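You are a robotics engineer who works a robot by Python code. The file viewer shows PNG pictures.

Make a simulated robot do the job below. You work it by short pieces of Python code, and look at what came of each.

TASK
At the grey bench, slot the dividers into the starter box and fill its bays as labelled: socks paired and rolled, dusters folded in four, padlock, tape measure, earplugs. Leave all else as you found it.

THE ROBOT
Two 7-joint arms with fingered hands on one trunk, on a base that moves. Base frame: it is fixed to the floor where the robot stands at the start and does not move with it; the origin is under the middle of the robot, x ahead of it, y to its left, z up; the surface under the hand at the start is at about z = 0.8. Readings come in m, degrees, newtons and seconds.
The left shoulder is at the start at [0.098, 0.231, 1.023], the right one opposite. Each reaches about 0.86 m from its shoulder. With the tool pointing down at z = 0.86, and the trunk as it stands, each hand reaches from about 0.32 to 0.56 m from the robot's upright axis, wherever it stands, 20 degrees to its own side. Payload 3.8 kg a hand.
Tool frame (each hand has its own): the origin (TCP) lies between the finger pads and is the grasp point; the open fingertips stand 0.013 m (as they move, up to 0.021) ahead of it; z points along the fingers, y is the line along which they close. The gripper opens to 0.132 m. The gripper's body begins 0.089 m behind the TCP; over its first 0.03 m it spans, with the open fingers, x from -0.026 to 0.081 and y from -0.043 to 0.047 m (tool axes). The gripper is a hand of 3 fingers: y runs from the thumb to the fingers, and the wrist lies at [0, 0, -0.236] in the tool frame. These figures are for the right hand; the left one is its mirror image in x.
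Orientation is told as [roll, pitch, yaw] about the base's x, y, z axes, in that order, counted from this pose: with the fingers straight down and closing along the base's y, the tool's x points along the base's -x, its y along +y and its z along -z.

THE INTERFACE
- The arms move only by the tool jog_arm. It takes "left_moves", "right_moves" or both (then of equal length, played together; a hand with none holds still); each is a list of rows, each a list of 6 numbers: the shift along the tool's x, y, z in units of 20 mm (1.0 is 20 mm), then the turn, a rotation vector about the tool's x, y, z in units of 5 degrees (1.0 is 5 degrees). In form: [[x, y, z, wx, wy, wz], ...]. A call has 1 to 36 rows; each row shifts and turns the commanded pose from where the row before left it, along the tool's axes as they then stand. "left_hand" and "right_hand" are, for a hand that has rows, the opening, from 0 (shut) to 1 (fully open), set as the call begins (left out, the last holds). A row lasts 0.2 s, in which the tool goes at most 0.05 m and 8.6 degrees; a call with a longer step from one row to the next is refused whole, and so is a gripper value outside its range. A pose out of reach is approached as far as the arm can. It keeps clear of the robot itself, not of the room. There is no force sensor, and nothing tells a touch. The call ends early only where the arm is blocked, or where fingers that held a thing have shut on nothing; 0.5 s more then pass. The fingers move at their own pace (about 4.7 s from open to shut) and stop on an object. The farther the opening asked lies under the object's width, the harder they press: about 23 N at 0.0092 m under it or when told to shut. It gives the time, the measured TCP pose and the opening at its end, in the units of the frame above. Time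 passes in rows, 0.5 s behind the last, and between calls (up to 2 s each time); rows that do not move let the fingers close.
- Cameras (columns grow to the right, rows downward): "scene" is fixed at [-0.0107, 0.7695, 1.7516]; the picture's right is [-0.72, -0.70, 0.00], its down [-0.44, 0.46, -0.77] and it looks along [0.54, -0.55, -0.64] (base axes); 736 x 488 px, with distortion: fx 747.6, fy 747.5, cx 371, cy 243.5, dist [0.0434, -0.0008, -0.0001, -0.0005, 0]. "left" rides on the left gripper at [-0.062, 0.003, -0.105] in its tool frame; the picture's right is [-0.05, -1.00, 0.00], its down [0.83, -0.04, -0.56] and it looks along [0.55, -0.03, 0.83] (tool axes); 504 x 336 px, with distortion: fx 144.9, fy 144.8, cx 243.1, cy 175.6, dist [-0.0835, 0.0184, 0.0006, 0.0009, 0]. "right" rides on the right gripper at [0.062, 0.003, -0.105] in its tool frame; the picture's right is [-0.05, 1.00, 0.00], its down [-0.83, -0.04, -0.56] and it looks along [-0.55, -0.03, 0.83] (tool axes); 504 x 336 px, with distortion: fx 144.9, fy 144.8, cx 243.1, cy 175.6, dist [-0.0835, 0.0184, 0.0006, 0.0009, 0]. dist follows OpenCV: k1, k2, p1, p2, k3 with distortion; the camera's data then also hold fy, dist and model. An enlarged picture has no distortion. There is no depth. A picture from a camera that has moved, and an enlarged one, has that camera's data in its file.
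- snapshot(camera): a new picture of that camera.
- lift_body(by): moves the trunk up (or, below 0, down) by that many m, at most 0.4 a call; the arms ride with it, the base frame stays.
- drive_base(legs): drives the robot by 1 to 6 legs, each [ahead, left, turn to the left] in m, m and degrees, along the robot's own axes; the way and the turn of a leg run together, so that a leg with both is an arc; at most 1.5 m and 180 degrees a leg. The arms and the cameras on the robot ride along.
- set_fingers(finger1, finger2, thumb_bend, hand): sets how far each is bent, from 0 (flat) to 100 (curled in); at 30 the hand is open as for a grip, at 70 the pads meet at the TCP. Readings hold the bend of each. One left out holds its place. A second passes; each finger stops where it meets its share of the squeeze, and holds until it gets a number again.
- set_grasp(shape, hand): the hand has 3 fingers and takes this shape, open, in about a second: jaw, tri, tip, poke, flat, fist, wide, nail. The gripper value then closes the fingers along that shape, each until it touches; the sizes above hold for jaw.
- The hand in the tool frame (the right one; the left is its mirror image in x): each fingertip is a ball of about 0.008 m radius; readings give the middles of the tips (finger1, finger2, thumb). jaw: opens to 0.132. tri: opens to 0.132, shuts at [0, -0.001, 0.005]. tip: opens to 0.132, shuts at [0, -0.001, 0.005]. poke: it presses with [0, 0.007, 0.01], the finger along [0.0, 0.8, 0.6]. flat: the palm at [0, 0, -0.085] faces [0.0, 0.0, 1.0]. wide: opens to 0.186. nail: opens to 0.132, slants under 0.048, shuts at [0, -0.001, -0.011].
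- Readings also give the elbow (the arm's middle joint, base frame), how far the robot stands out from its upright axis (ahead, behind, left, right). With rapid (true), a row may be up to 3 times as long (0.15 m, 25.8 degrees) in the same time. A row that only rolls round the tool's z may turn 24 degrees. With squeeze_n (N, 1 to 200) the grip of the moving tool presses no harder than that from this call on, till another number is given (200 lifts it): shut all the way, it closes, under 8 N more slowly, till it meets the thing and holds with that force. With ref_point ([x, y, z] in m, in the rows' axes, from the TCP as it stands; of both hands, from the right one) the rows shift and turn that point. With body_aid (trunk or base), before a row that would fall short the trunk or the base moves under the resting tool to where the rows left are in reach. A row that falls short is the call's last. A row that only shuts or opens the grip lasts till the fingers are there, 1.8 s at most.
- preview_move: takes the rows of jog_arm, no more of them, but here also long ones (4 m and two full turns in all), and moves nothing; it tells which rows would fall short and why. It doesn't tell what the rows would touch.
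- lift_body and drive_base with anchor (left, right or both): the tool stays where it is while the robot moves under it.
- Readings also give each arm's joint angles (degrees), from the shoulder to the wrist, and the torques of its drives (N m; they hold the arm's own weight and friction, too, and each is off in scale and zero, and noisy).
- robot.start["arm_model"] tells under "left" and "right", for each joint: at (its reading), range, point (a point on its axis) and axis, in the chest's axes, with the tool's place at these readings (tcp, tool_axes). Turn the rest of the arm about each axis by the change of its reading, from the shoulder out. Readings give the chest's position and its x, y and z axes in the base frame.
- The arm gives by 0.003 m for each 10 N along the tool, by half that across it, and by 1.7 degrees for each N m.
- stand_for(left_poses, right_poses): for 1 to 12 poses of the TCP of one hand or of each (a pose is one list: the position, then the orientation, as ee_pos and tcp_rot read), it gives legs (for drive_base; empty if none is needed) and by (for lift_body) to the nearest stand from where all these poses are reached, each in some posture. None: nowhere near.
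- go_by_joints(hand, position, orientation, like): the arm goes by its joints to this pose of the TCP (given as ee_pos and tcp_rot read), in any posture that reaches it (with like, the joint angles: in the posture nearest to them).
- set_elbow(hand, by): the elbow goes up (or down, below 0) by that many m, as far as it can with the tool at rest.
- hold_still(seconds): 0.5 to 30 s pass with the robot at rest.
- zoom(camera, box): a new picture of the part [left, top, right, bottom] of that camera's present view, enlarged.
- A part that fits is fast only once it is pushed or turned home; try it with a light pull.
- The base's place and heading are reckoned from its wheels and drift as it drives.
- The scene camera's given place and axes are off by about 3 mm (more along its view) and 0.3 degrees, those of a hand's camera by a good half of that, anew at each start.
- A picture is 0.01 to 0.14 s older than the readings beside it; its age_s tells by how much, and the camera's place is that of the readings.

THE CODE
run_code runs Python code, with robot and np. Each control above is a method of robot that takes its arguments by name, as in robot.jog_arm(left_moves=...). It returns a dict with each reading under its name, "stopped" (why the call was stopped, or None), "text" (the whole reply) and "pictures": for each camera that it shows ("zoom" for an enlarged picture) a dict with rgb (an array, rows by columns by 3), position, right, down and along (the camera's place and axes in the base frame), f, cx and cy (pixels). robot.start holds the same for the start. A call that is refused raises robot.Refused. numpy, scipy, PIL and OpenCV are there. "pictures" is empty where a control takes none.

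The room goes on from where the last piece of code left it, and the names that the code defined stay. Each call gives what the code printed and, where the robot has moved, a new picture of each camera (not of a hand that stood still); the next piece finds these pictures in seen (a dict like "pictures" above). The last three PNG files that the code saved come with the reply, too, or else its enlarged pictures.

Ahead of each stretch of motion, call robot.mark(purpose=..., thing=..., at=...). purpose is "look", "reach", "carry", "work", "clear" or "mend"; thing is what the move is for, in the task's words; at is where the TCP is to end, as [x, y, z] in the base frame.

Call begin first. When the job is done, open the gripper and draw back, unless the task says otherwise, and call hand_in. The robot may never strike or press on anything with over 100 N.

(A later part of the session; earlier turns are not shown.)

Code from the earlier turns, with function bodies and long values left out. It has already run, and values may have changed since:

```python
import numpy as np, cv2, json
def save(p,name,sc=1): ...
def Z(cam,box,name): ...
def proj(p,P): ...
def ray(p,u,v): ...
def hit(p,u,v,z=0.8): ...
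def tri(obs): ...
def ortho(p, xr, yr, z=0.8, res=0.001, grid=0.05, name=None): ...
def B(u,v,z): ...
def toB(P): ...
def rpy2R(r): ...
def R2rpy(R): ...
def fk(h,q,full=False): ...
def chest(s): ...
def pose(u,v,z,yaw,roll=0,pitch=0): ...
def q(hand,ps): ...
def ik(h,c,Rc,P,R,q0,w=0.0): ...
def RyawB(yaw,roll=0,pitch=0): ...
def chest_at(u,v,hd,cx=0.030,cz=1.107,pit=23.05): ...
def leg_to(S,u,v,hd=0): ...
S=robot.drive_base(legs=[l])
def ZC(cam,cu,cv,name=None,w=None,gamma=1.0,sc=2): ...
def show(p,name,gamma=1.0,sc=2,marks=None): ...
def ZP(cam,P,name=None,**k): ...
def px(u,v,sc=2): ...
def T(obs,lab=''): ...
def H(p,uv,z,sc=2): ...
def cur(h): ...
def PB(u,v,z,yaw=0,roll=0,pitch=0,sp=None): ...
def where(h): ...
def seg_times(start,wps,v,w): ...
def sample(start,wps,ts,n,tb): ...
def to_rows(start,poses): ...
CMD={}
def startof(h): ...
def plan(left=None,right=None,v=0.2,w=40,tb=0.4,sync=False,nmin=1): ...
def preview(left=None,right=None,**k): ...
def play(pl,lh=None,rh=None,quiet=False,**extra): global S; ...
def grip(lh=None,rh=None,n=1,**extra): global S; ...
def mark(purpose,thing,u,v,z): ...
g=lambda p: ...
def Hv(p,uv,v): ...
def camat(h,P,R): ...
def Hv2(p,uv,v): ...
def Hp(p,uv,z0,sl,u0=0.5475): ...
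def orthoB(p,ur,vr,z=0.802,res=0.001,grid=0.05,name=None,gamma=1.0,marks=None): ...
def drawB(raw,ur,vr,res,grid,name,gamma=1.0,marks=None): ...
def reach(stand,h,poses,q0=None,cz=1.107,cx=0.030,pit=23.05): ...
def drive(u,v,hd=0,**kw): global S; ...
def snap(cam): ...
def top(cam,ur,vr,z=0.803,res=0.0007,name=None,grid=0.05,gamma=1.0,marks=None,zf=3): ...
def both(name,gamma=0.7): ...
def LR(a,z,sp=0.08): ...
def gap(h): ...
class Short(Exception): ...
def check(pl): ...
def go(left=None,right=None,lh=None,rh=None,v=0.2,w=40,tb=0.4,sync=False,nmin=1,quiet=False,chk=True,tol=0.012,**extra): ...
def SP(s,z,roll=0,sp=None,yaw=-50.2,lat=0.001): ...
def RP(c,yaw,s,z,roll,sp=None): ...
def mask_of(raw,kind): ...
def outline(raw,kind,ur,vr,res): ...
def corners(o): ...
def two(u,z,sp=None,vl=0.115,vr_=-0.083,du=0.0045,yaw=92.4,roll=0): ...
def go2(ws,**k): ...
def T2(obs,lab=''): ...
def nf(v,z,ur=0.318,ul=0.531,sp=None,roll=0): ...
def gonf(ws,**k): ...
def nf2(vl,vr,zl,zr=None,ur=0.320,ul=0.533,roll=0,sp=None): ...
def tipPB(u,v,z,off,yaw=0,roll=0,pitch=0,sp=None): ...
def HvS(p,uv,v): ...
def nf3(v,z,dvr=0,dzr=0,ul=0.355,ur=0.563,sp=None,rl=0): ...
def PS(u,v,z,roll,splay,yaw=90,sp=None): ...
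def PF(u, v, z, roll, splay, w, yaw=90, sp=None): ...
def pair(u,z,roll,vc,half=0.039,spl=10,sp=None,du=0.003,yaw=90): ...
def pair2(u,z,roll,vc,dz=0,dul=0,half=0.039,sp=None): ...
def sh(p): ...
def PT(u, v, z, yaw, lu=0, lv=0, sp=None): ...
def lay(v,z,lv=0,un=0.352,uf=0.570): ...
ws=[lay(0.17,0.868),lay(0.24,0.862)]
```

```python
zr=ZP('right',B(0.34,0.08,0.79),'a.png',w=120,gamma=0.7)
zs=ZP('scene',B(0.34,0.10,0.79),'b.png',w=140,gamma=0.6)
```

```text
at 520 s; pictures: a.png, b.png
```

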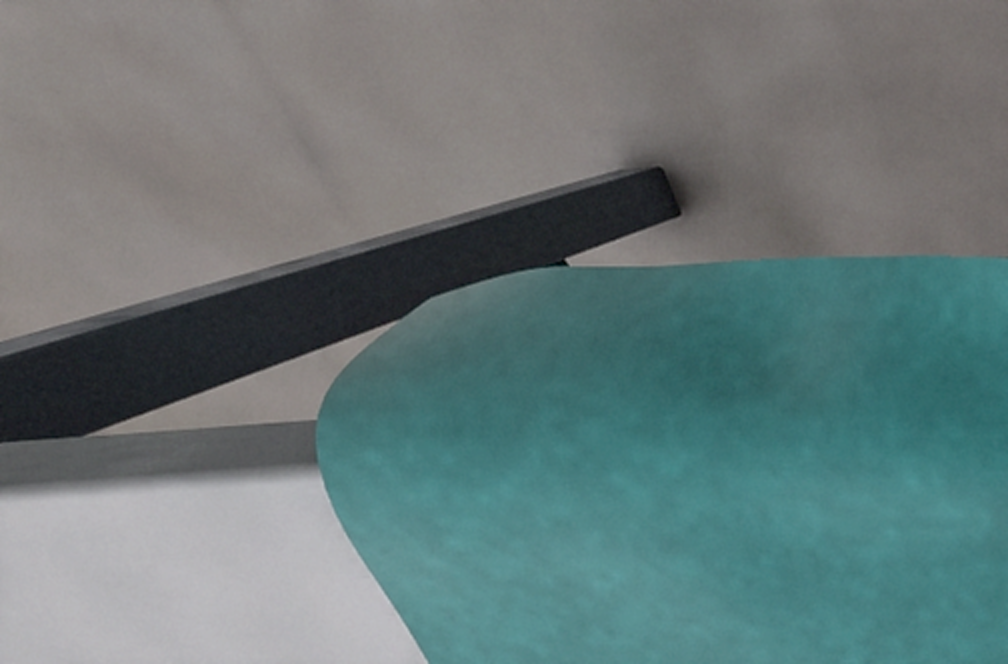

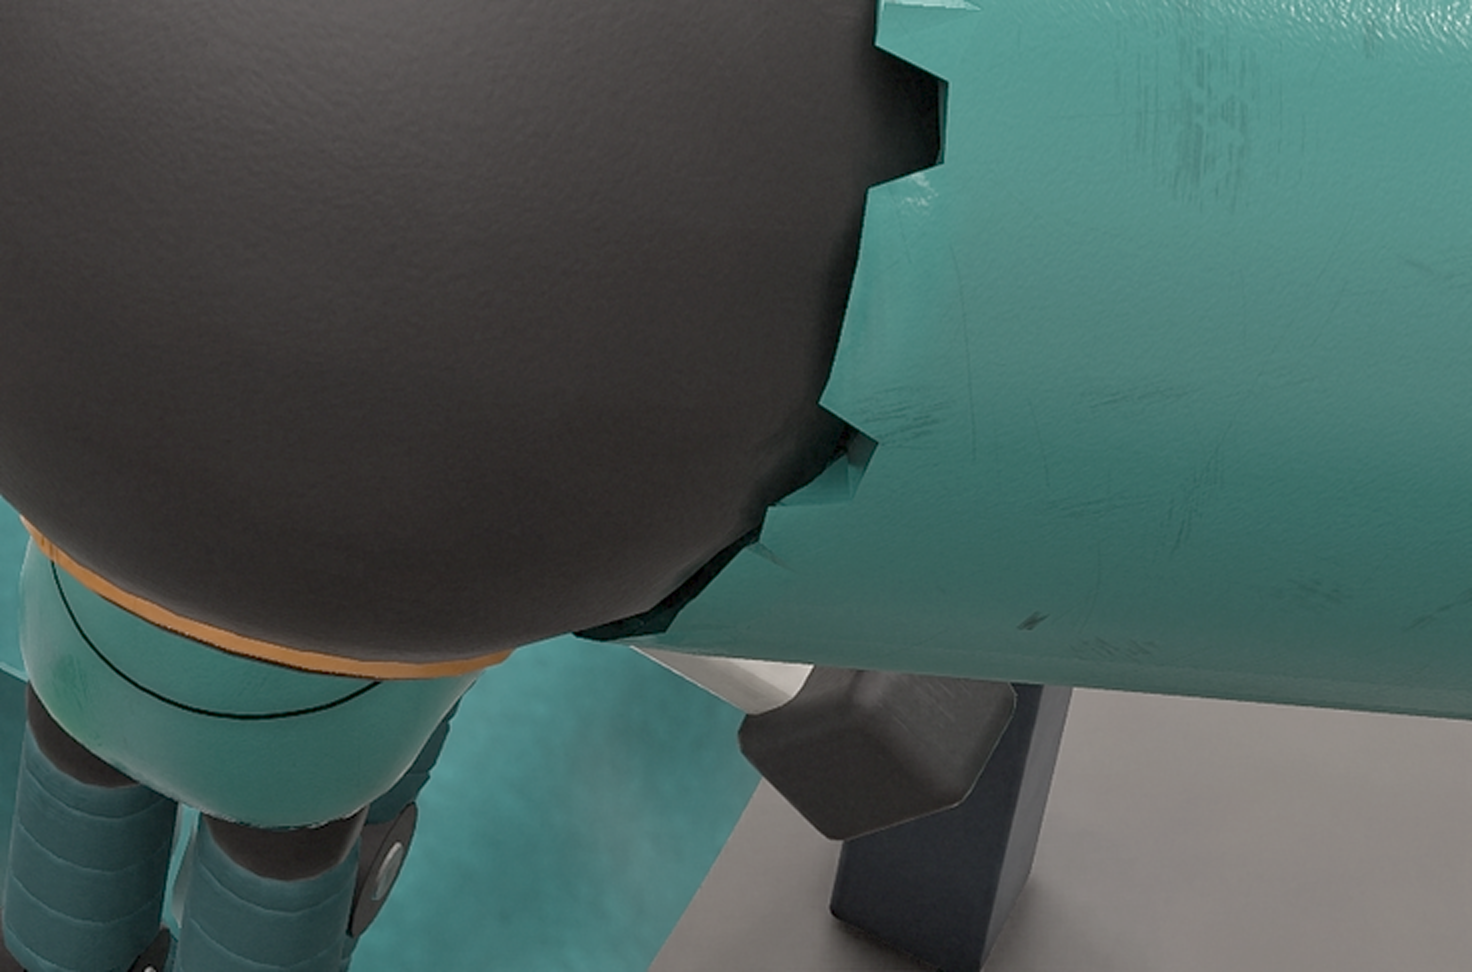

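```python
mark('work','teal duster',0.48,0.238,0.868)
gonf([lay(0.238,0.866,un=0.374,uf=0.592)],v=0.06)
a=top('left',(0.28,0.64),(-0.08,0.28),z=0.803,res=0.0004,name='a.png',gamma=0.7)
b=top('right',(0.28,0.64),(-0.08,0.28),z=0.803,res=0.0004,name='b.png',gamma=0.7)
```

```text
Traceback (most recent call last):
  File "code198", line 2, in <module>
    gonf([lay(0.238,0.866,un=0.374,uf=0.592)],v=0.06)
    ~~~~^^^^^^^^^^^^^^^^^^^^^^^^^^^^^^^^^^^^^^^^^^^^^
  File "code115", line 4, in gonf
    go(left=[w[0] for w in ws],right=[w[1] for w in ws],sync=True,**k)
    ~~^^^^^^^^^^^^^^^^^^^^^^^^^^^^^^^^^^^^^^^^^^^^^^^^^^^^^^^^^^^^^^^^
  File "code71", line 9, in go
    if chk: check(pl)
            ~~~~~^^^^
  File "code71", line 6, in check
    if 'every row is in reach' not in r['text']: raise Short(r['text'])
                                                 ^^^^^^^^^^^^^^^^^^^^^^
Short: right hand would fall short: row 4 (row 4: joint 2 at its end (1 is at the shoulder); short by 0.004 m and 0.0 degrees; the last pose is in reach with the trunk moved by -0.05 m; with body_aid the robot looks for a place from which the rows are in reach)
left fingertips at the last pose, as now bent (base frame): [[0.536, 0.37, 0.862], [0.513, 0.365, 0.858], [0.525, 0.363, 0.864]]
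right fingertips at the last pose, as now bent (base frame): [[0.299, 0.315, 0.86], [0.323, 0.318, 0.86], [0.312, 0.313, 0.863]]
at 520 s; pictures: scene
```

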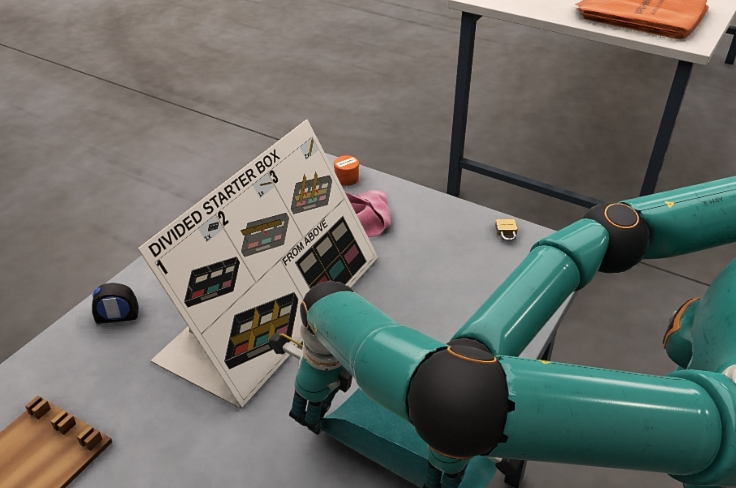

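```python
gonf([lay(0.234,0.866,lv=-10,un=0.374,uf=0.592)],v=0.06,w=15)
a=top('left',(0.28,0.64),(-0.08,0.28),z=0.803,res=0.0004,name='a.png',gamma=0.7)
b=top('right',(0.28,0.64),(-0.08,0.28),z=0.803,res=0.0004,name='b.png',gamma=0.7)
```

```text
left [ 0.5916  0.235   0.8666  9.7    -8.1    -0.1   ] err mm [-0.4  1.   0.6] deg [-0.3 -0.1 -0.1] grip 0.0 t 521.0
right [ 0.3737  0.2341  0.8663 10.2     0.1     0.    ] err mm [-0.3  0.1  0.3] deg [ 0.2  0.1 -0. ] grip 0.0 t 521.0
at 521 s; pictures: scene, right, left, a.png, b.png
```

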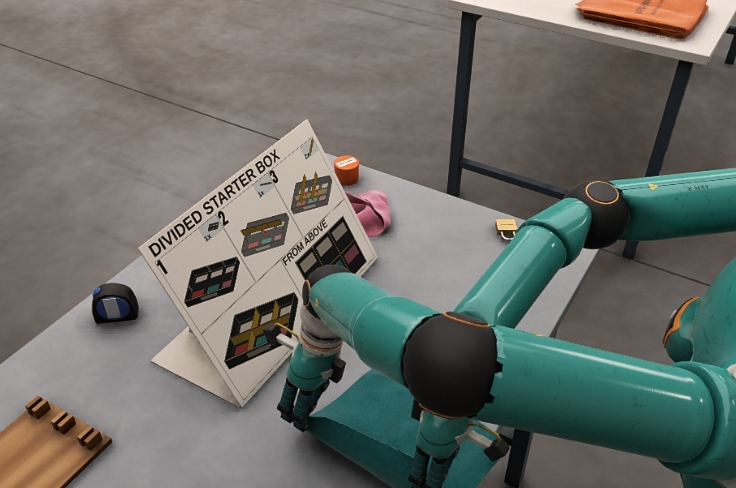

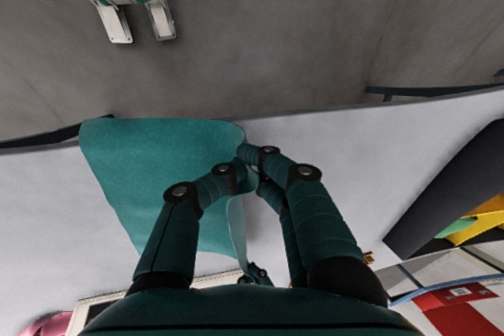

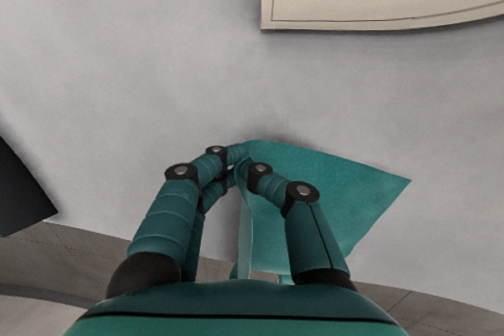

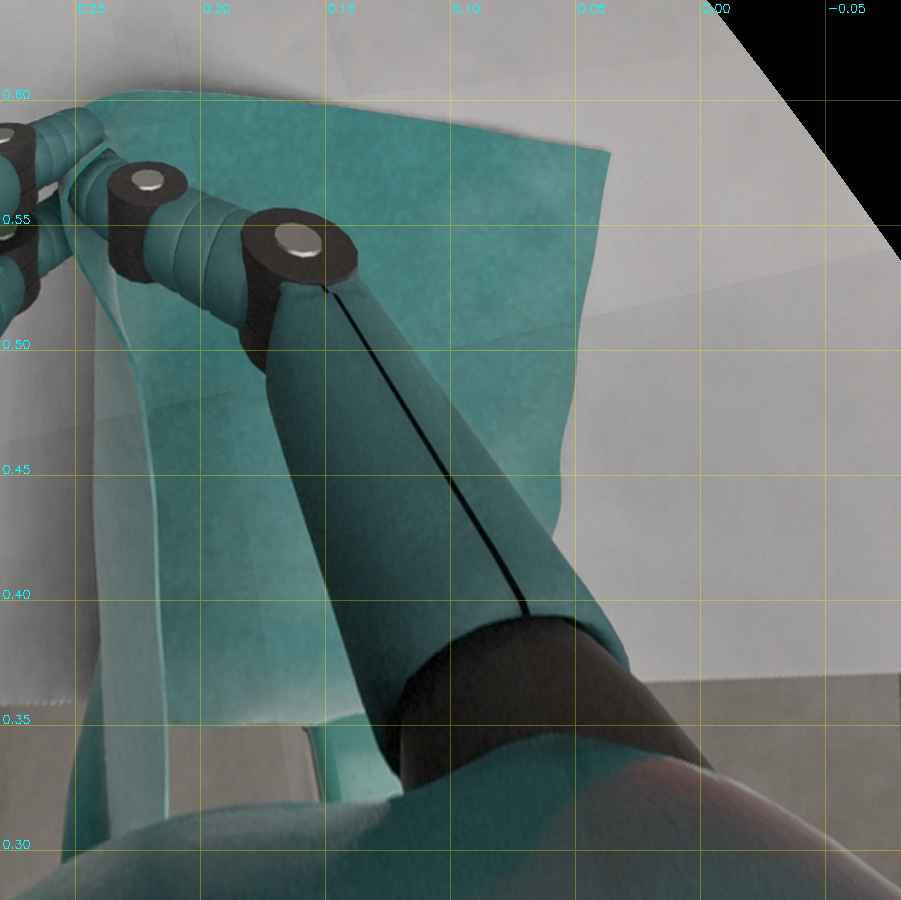

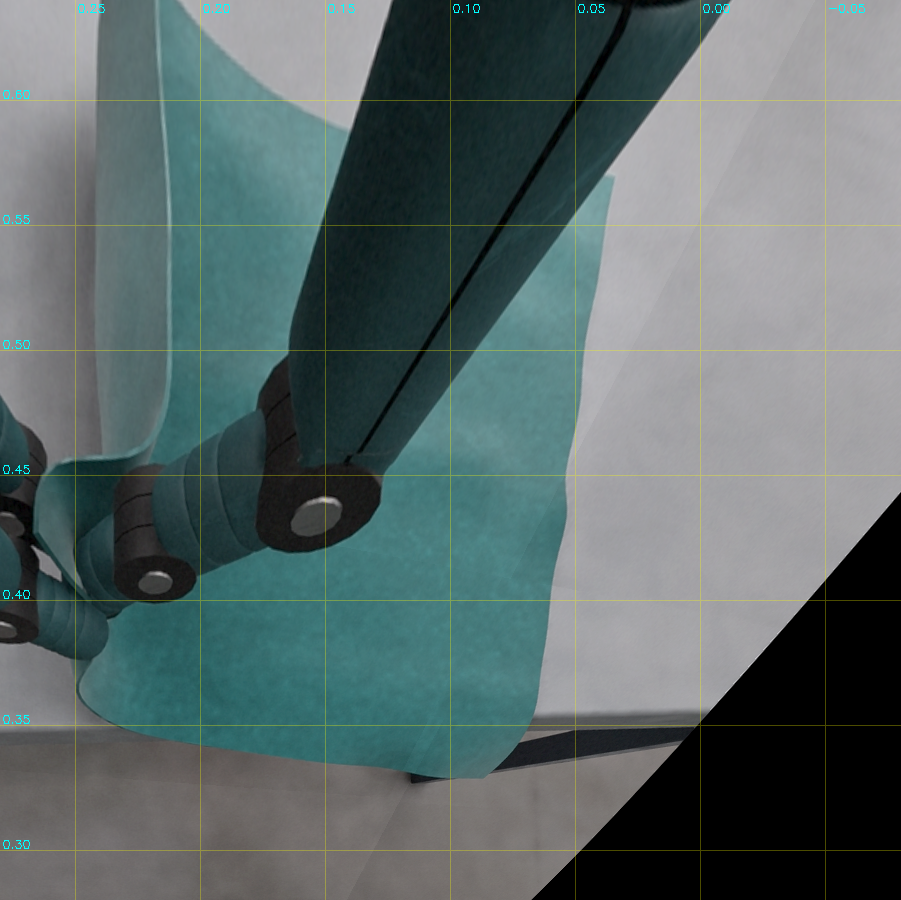

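```python
gonf([(PT(0.577,0.259,0.866,360,lu=8,lv=-10),PT(0.360,0.236,0.866,0,lv=-10))],v=0.06,w=15)
a=top('left',(0.28,0.64),(-0.06,0.30),z=0.803,res=0.0004,name='a.png',gamma=0.7)
b=top('right',(0.28,0.64),(-0.06,0.30),z=0.803,res=0.0004,name='b.png',gamma=0.7)
```

```text
left [ 0.5767  0.2592  0.8664  9.7    -8.     -0.1   ] err mm [-0.3  0.2  0.4] deg [-0.3  0.  -0.1] grip 0.0 t 522.6
right [ 0.3595  0.2367  0.8664 10.2     0.      0.    ] err mm [-0.5  0.7  0.4] deg [ 0.2  0.  -0. ] grip 0.0 t 522.6
at 523 s; pictures: scene, right, left, a.png, b.png
```

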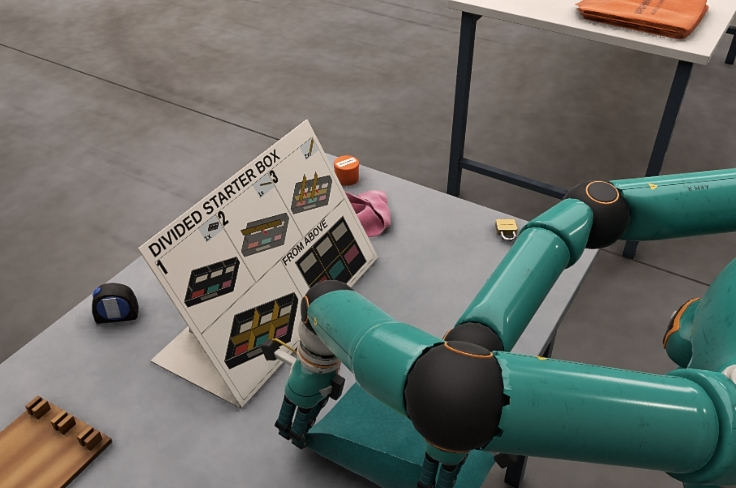

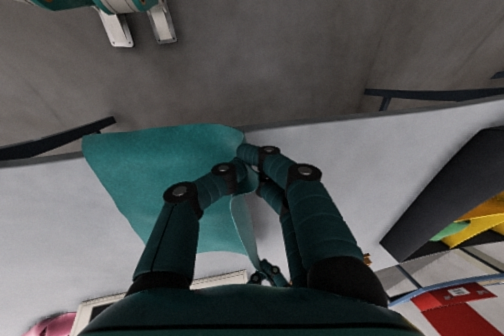

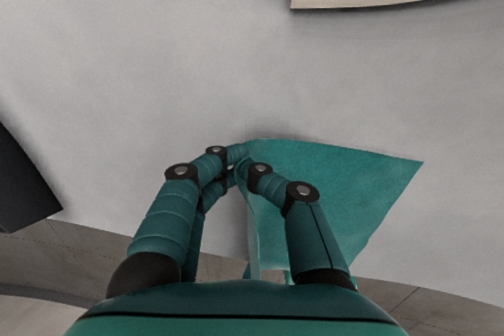

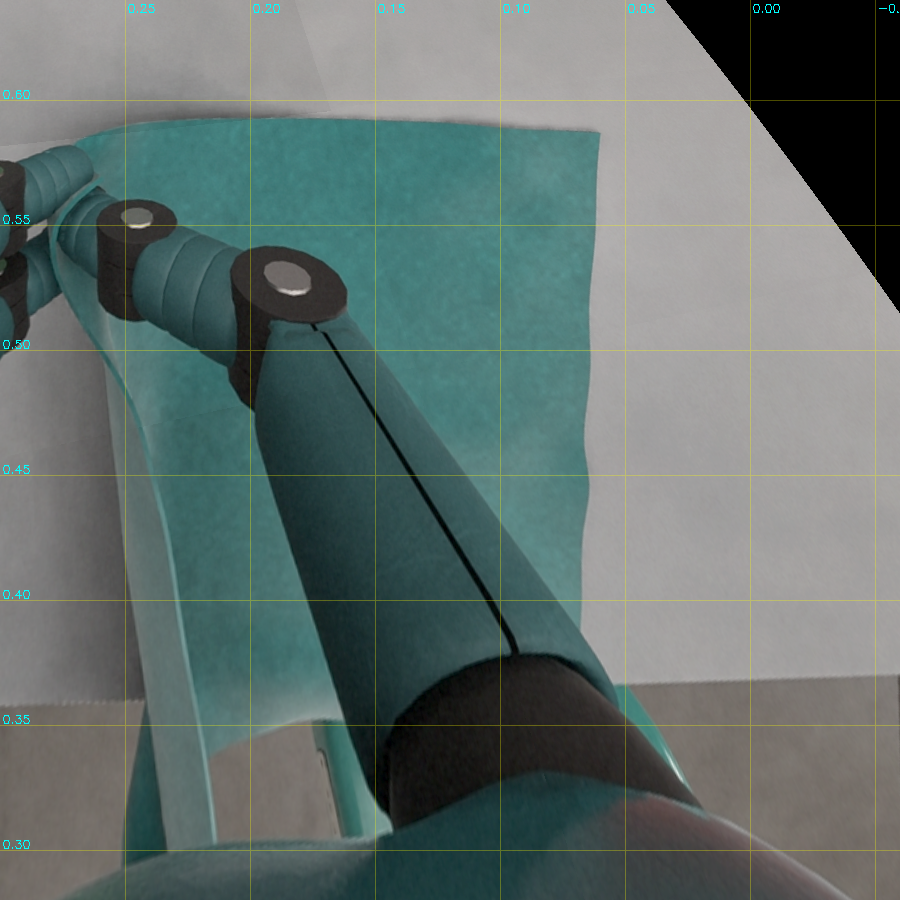

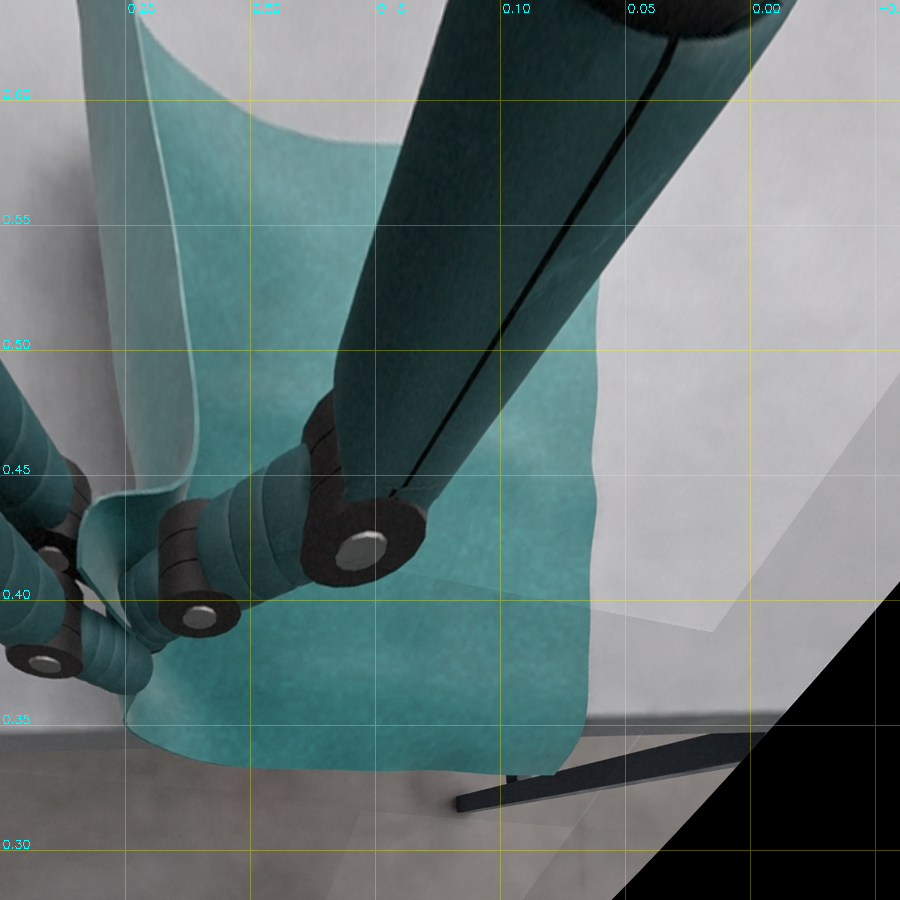

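```python
e=0.064
mark('work','teal duster',0.46,e+0.027,0.824)
gonf([lay(e+0.14,0.882,lv=-12,un=0.354,uf=0.574),lay(e+0.085,0.877,lv=-18,un=0.349,uf=0.570),lay(e+0.055,0.852,lv=-25,un=0.349,uf=0.570),lay(e+0.029,0.826,lv=-30,un=0.349,uf=0.570)],v=0.1,w=20)
zl=ZP('left',B(0.57,0.09,0.81),'a.png',w=168,gamma=0.7)
zr=ZP('right',B(0.35,0.09,0.81),'b.png',w=168,gamma=0.7)
zs=ZP('scene',B(0.46,0.13,0.81),'c.png',w=230,gamma=0.7)
```

```text
left [ 0.5693  0.0938  0.8261 29.8    -8.2     0.1   ] err mm [-0.7  0.8  0.1] deg [-0.2 -0.2  0.1] grip 0.0 t 525.5
right [ 0.3482  0.0937  0.8258 30.      0.3     0.    ] err mm [-0.8  0.7 -0.2] deg [-0.   0.3 -0. ] grip 0.0 t 525.5
at 525 s; pictures: scene, right, left, a.png, b.png, c.png
```

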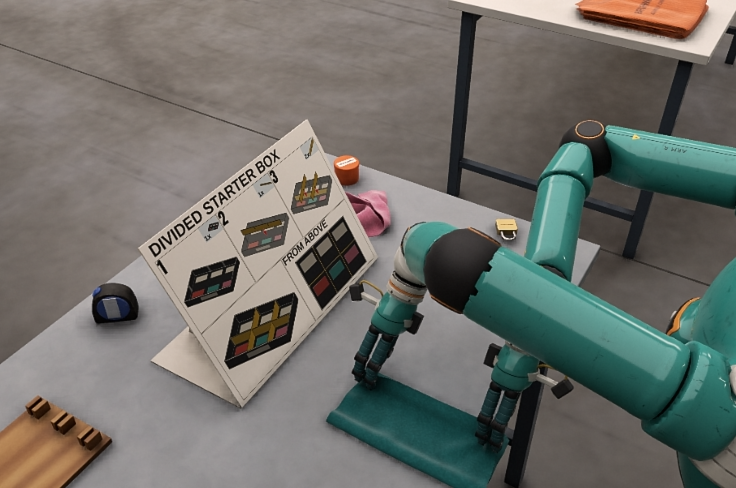

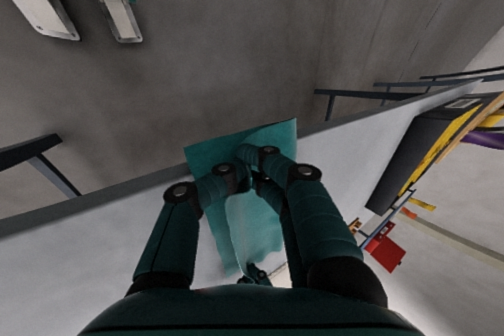

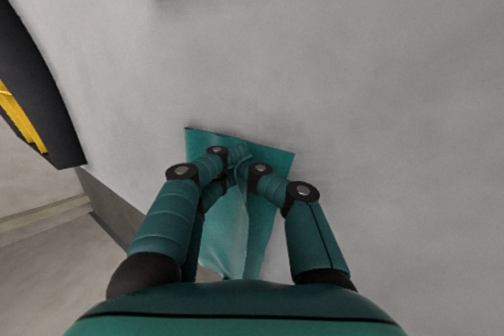

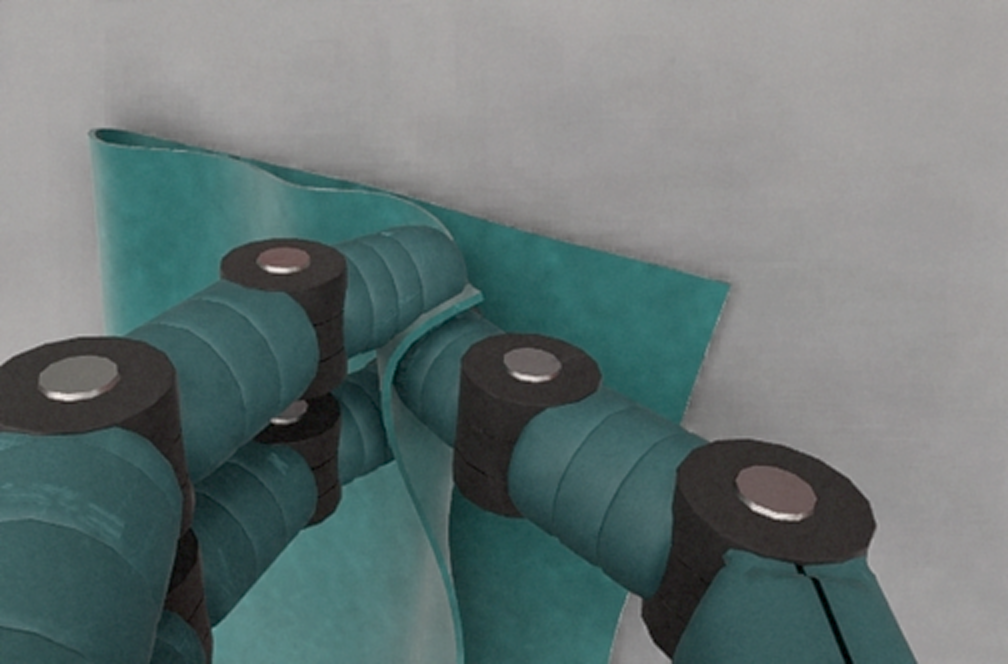

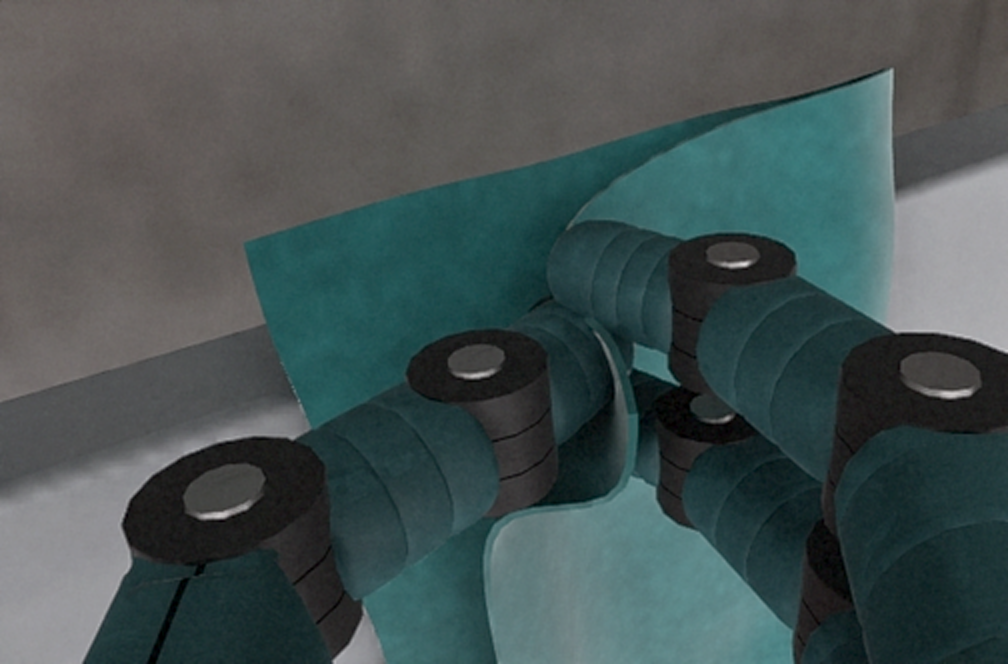

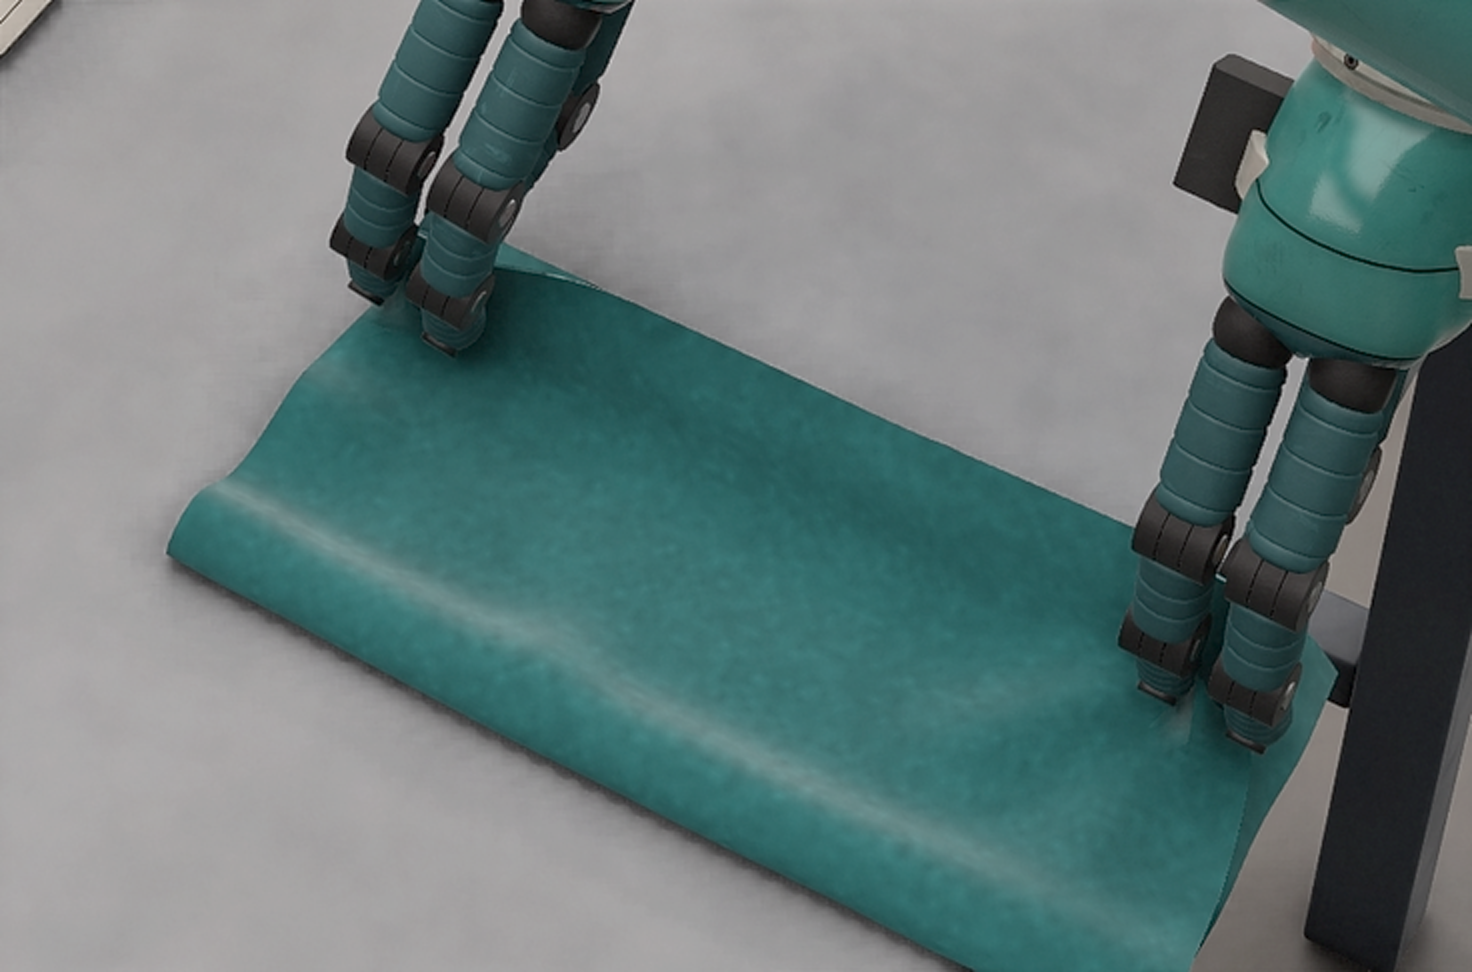

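```python
zs_=sh(zs)
T2([(zs_,170,545),(zl,92,135)],'far crease')
print(H(zl,(728,283),0.802),H(zl,(92,135),0.808))
print(H(zr,(246,243),0.797),H(zr,(891,70),0.805))
T2([(zs_,1337,672),(zr,246,243)],'near low corner')
print(H(zs_,(800,380),0.802),H(zs_,(800,380),0.82),H(zs_,(700,845),0.803))
```

```text
far crease [0.5869 0.1882 0.8075] [array([5.6, 1.5]), array([-3.2, -6.7])]
[0.5858 0.0598 0.802 ] [0.5847 0.186  0.808 ]
[0.3288 0.0554 0.797 ] [0.3217 0.1744 0.805 ]
near low corner [0.3382 0.0566 0.7784] [array([4.3, 4.2]), array([1.1, 8.3])]
[0.4858 0.0618 0.802 ] [0.4796 0.0751 0.82  ] [0.4416 0.1927 0.803 ]
at 525 s; pictures: none, as the robot has not moved
```

```python
am=robot.start['arm_model']
print(am['left']['range'],am['right']['range'])
print(S["left joints allow a turn about the tool's z of"],S["right joints allow a turn about the tool's z of"])
vc=0.124
PL=[PF(0.29,vc+.041,0.81,-42,8,0.068),PF(0.342,vc+.041,0.76,-55,10,0.068),PS(0.346,vc+.041,0.819,-50,10),pair(0.41,0.97,-22,vc)[0],pair(0.34,1.15,-5,vc)[0]]
PR=[PF(0.29,vc-.041,0.81,-42,-8,0.068),PF(0.342,vc-.041,0.76,-55,-10,0.068),PS(0.353,vc-.041,0.819,-50,-10),pair(0.41,0.97,-22,vc)[1],pair(0.34,1.15,-5,vc)[1]]
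q=np.array(S['left_joint angles'])
for q0 in ([127,34,-121,82,97,-76,-110],[127,34,-121,82,-83,76,70],[110,30,-90,100,100,-60,-110]):
    for x in reach((-0.14,vc,0),'left',PL,q0=q0): print(x)
    print()
for x in reach((-0.14,vc,0),'right',PR): print(x)
print(S['chest position'],S['chest axes'])
```

```text
[[-66.0, 170.0], [-23.0, 147.0], [-147.0, 147.0], [2.0, 144.0], [-164.0, 164.0], [-115.0, 115.0], [-172.0, 172.0]] [[-66.0, 170.0], [-23.0, 147.0], [-147.0, 147.0], [2.0, 144.0], [-164.0, 164.0], [-115.0, 115.0], [-172.0, 172.0]]
[330.0, -10.0] [200.0, -360.0]
(0, 0, [117, 46, -107, 135, 34, -78, -53])
(0, 0, [108, 42, -114, 126, 10, -81, -49])
(0, 0, [112, 44, -111, 131, 18, -79, -51])
(0, 0, [119, 55, -79, 106, 84, -73, -102])
(0, 0, [134, 53, -67, 88, 114, -99, -109])

(0, 0, [120, 45, -109, 135, -146, 77, 129])
(2, 1, [136, 18, -144, 125, -162, 72, 170])
(0, 0, [141, 21, -142, 129, -160, 66, 169])
(0, 0, [156, 46, -131, 105, -68, 36, 72])
(0, 0, [163, 53, -113, 88, -40, 77, 54])

(0, 0, [104, 48, -93, 135, 32, -85, -64])
(0, 0, [97, 45, -102, 126, 7, -83, -61])
(0, 0, [100, 47, -99, 131, 16, -83, -63])
(0, 0, [111, 53, -69, 106, 79, -80, -103])
(0, 0, [128, 50, -58, 88, 109, -104, -107])

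(0, 0, [131, 40, -121, 134, 34, -69, -39])
(0, 0, [121, 34, -128, 125, 13, -78, -34])
(0, 0, [125, 38, -125, 129, 20, -73, -36])
(0, 0, [130, 56, -95, 105, 90, -62, -102])
(0, 0, [142, 55, -81, 87, 121, -91, -114])
[0.0477, -0.0678, 1.1072] [[0.8973, 0.2049, -0.391], [-0.2227, 0.9749, 0.0], [0.3812, 0.0871, 0.9204]]
at 525 s; pictures: none, as the robot has not moved
```

```python
gonf([lay(e+0.028,0.825,lv=-30,un=0.338,uf=0.569)],v=0.05)
mark('clear','teal duster',0.53,0.05,0.96)
grip(lh=0.15,rh=0.15)
go(left=[PT(0.569,e+0.008,0.842,360,lu=8,lv=-30),PT(0.565,e-0.02,0.885,360,lu=8,lv=-25),PT(0.53,0.07,0.97,330,lu=12,lv=-5)],
   right=[PT(0.338,e+0.008,0.842,0,lv=-30),PT(0.338,e-0.02,0.885,5,lv=-25),PS(0.42,-0.20,0.95,-25,-8,yaw=80)],sync=True,v=0.2,w=40)
a=top('scene',(0.28,0.64),(-0.02,0.26),z=0.805,res=0.0004,name='a.png',gamma=0.7)
zs=ZP('scene',B(0.46,0.13,0.81),'c.png',w=230,gamma=0.7)
```

```text
left [ 0.5669  0.0922  0.825  29.8    -8.      0.    ] err mm [-2.1  0.2  0. ] deg [-0.2 -0.  -0. ] grip 0.0 t 526.6
right [ 0.34    0.0922  0.8256 30.      0.     -0.1   ] err mm [2.  0.2 0.6] deg [ 0.  -0.  -0.1] grip 0.0 t 526.6
left [ 0.5694  0.0925  0.8255 29.8    -8.2     0.1   ] grip 0.0197 [63.0, 64.0, 64.0] None
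right [ 0.3371  0.0925  0.8247 30.      0.     -0.1   ] grip 0.0216 [64.0, 64.0, 63.0] None
left [  0.5301   0.071    0.9706  10.3     -8.1    -30.2   ] err mm [0.1 1.  0.6] deg [-0.1 -0.2 -0. ] grip 0.02 t 531.5
right [  0.4195  -0.1996   0.9502 -25.2     -7.4     83.4   ] err mm [-0.5  0.4  0.2] deg [ 0.2 -0.   0. ] grip 0.0213 t 531.5
at 531 s; pictures: scene, right, left, a.png, c.png
```

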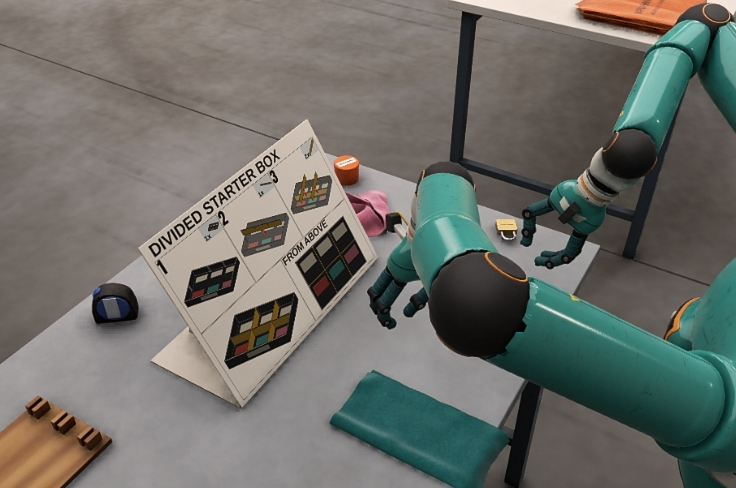

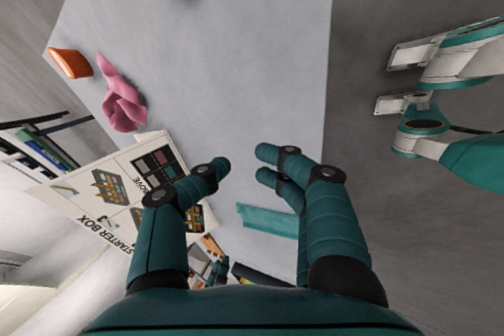

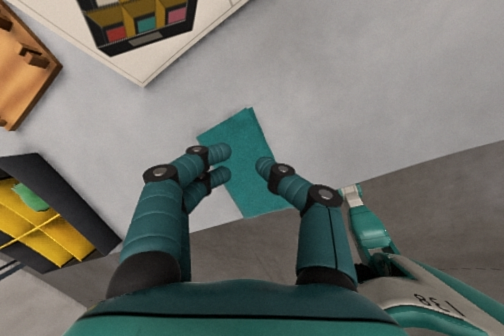

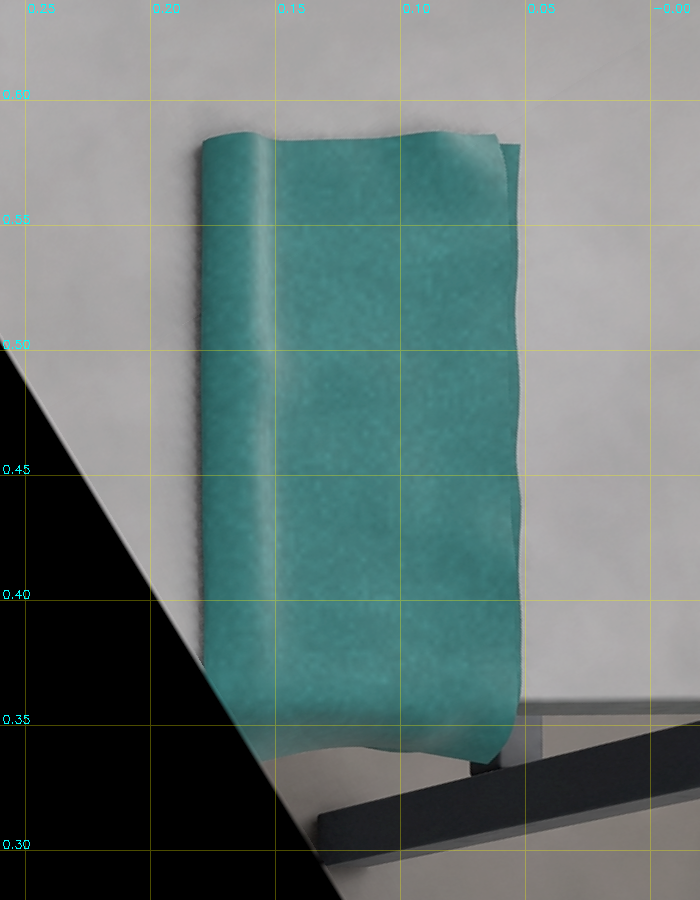

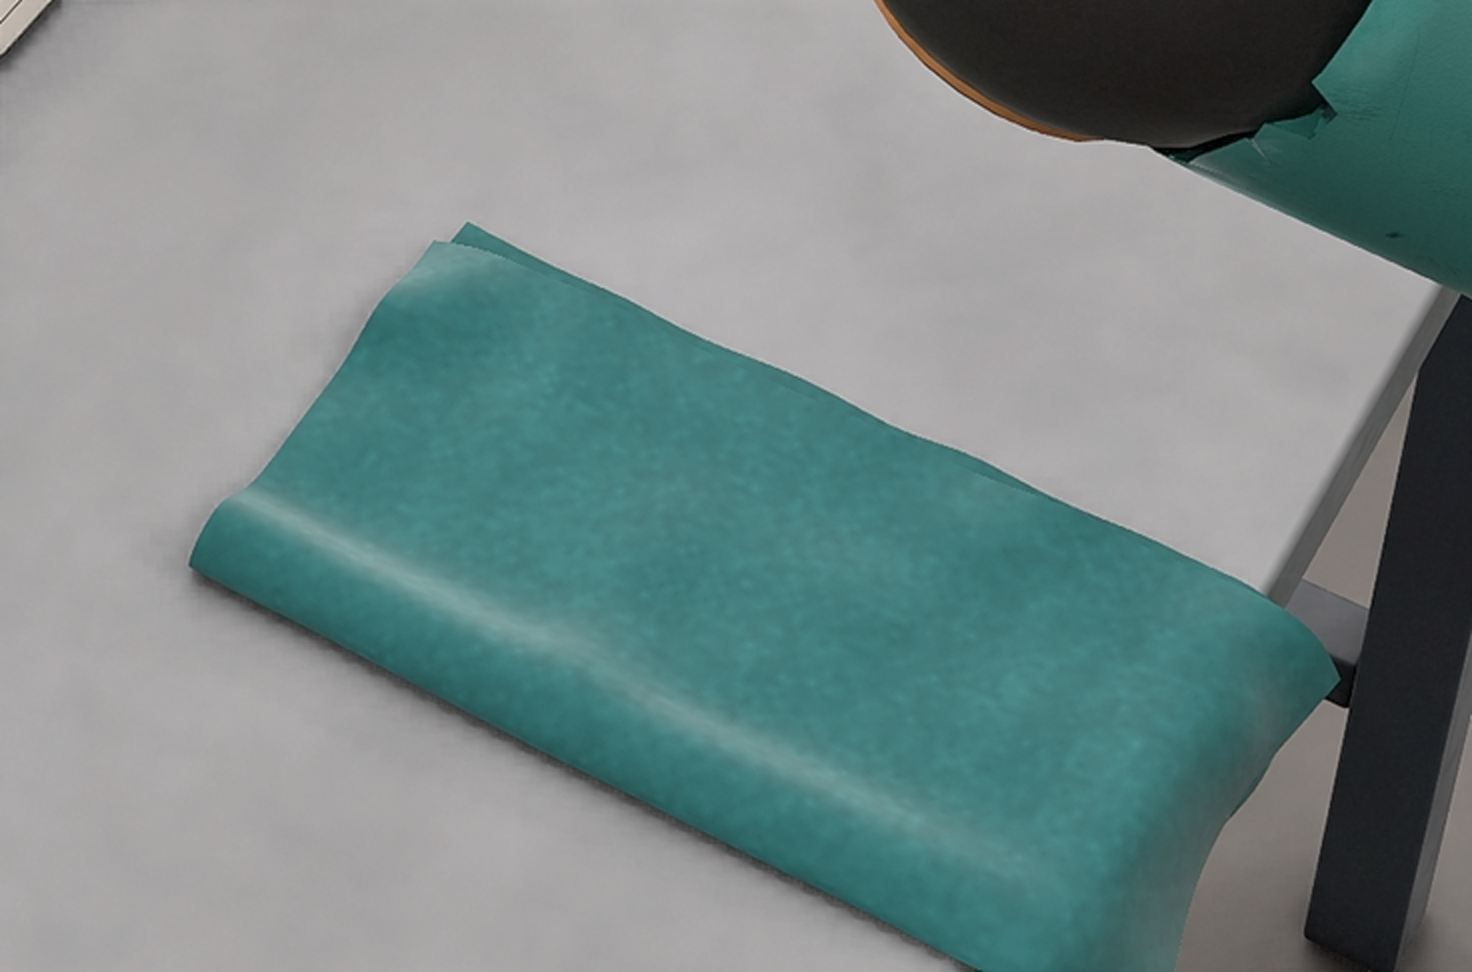

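```python
zP1=ZP('right',B(0.82,-0.29,0.82),'a.png',w=110,gamma=0.8)
zPad=ZP('scene',B(0.545,-0.40,0.81),None,w=100)
mark('reach','teal duster',0.33,0.165,0.82)
p_,R_,_=PS(0.45,0.03,0.95,-28,8)
S=robot.go_by_joints(hand='left',position=[float(x) for x in p_],orientation=[float(x) for x in R2rpy(R_)],like=[120,50,-95,115,65,-70,-80]); CMD.pop('left',None)
print(S['stopped'],S['t'],where('left'),S['left_joint angles'])
drive(-0.14,0.122)
print(where('left'),where('right'))
b=top('left',(0.28,0.64),(-0.02,0.26),z=0.803,res=0.0004,name='b.png',gamma=0.7)
c=top('right',(0.28,0.64),(-0.02,0.26),z=0.803,res=0.0004,name='c.png',gamma=0.7)
```

```text
None 536.1 [  0.4503   0.0301   0.9492 -28.1      7.2     86.5   ] [124.0, 70.8, -89.5, 137.1, 72.4, -69.6, -82.5]
base [-0.1414  0.1236] 0.2 None t 538.6
[  0.3126   0.2276   0.9496 -28.1      7.3     86.5   ] [  0.2815  -0.0016   0.9498 -25.1     -7.4     83.3   ]
at 539 s; pictures: scene, right, left, a.png, b.png, c.png
```

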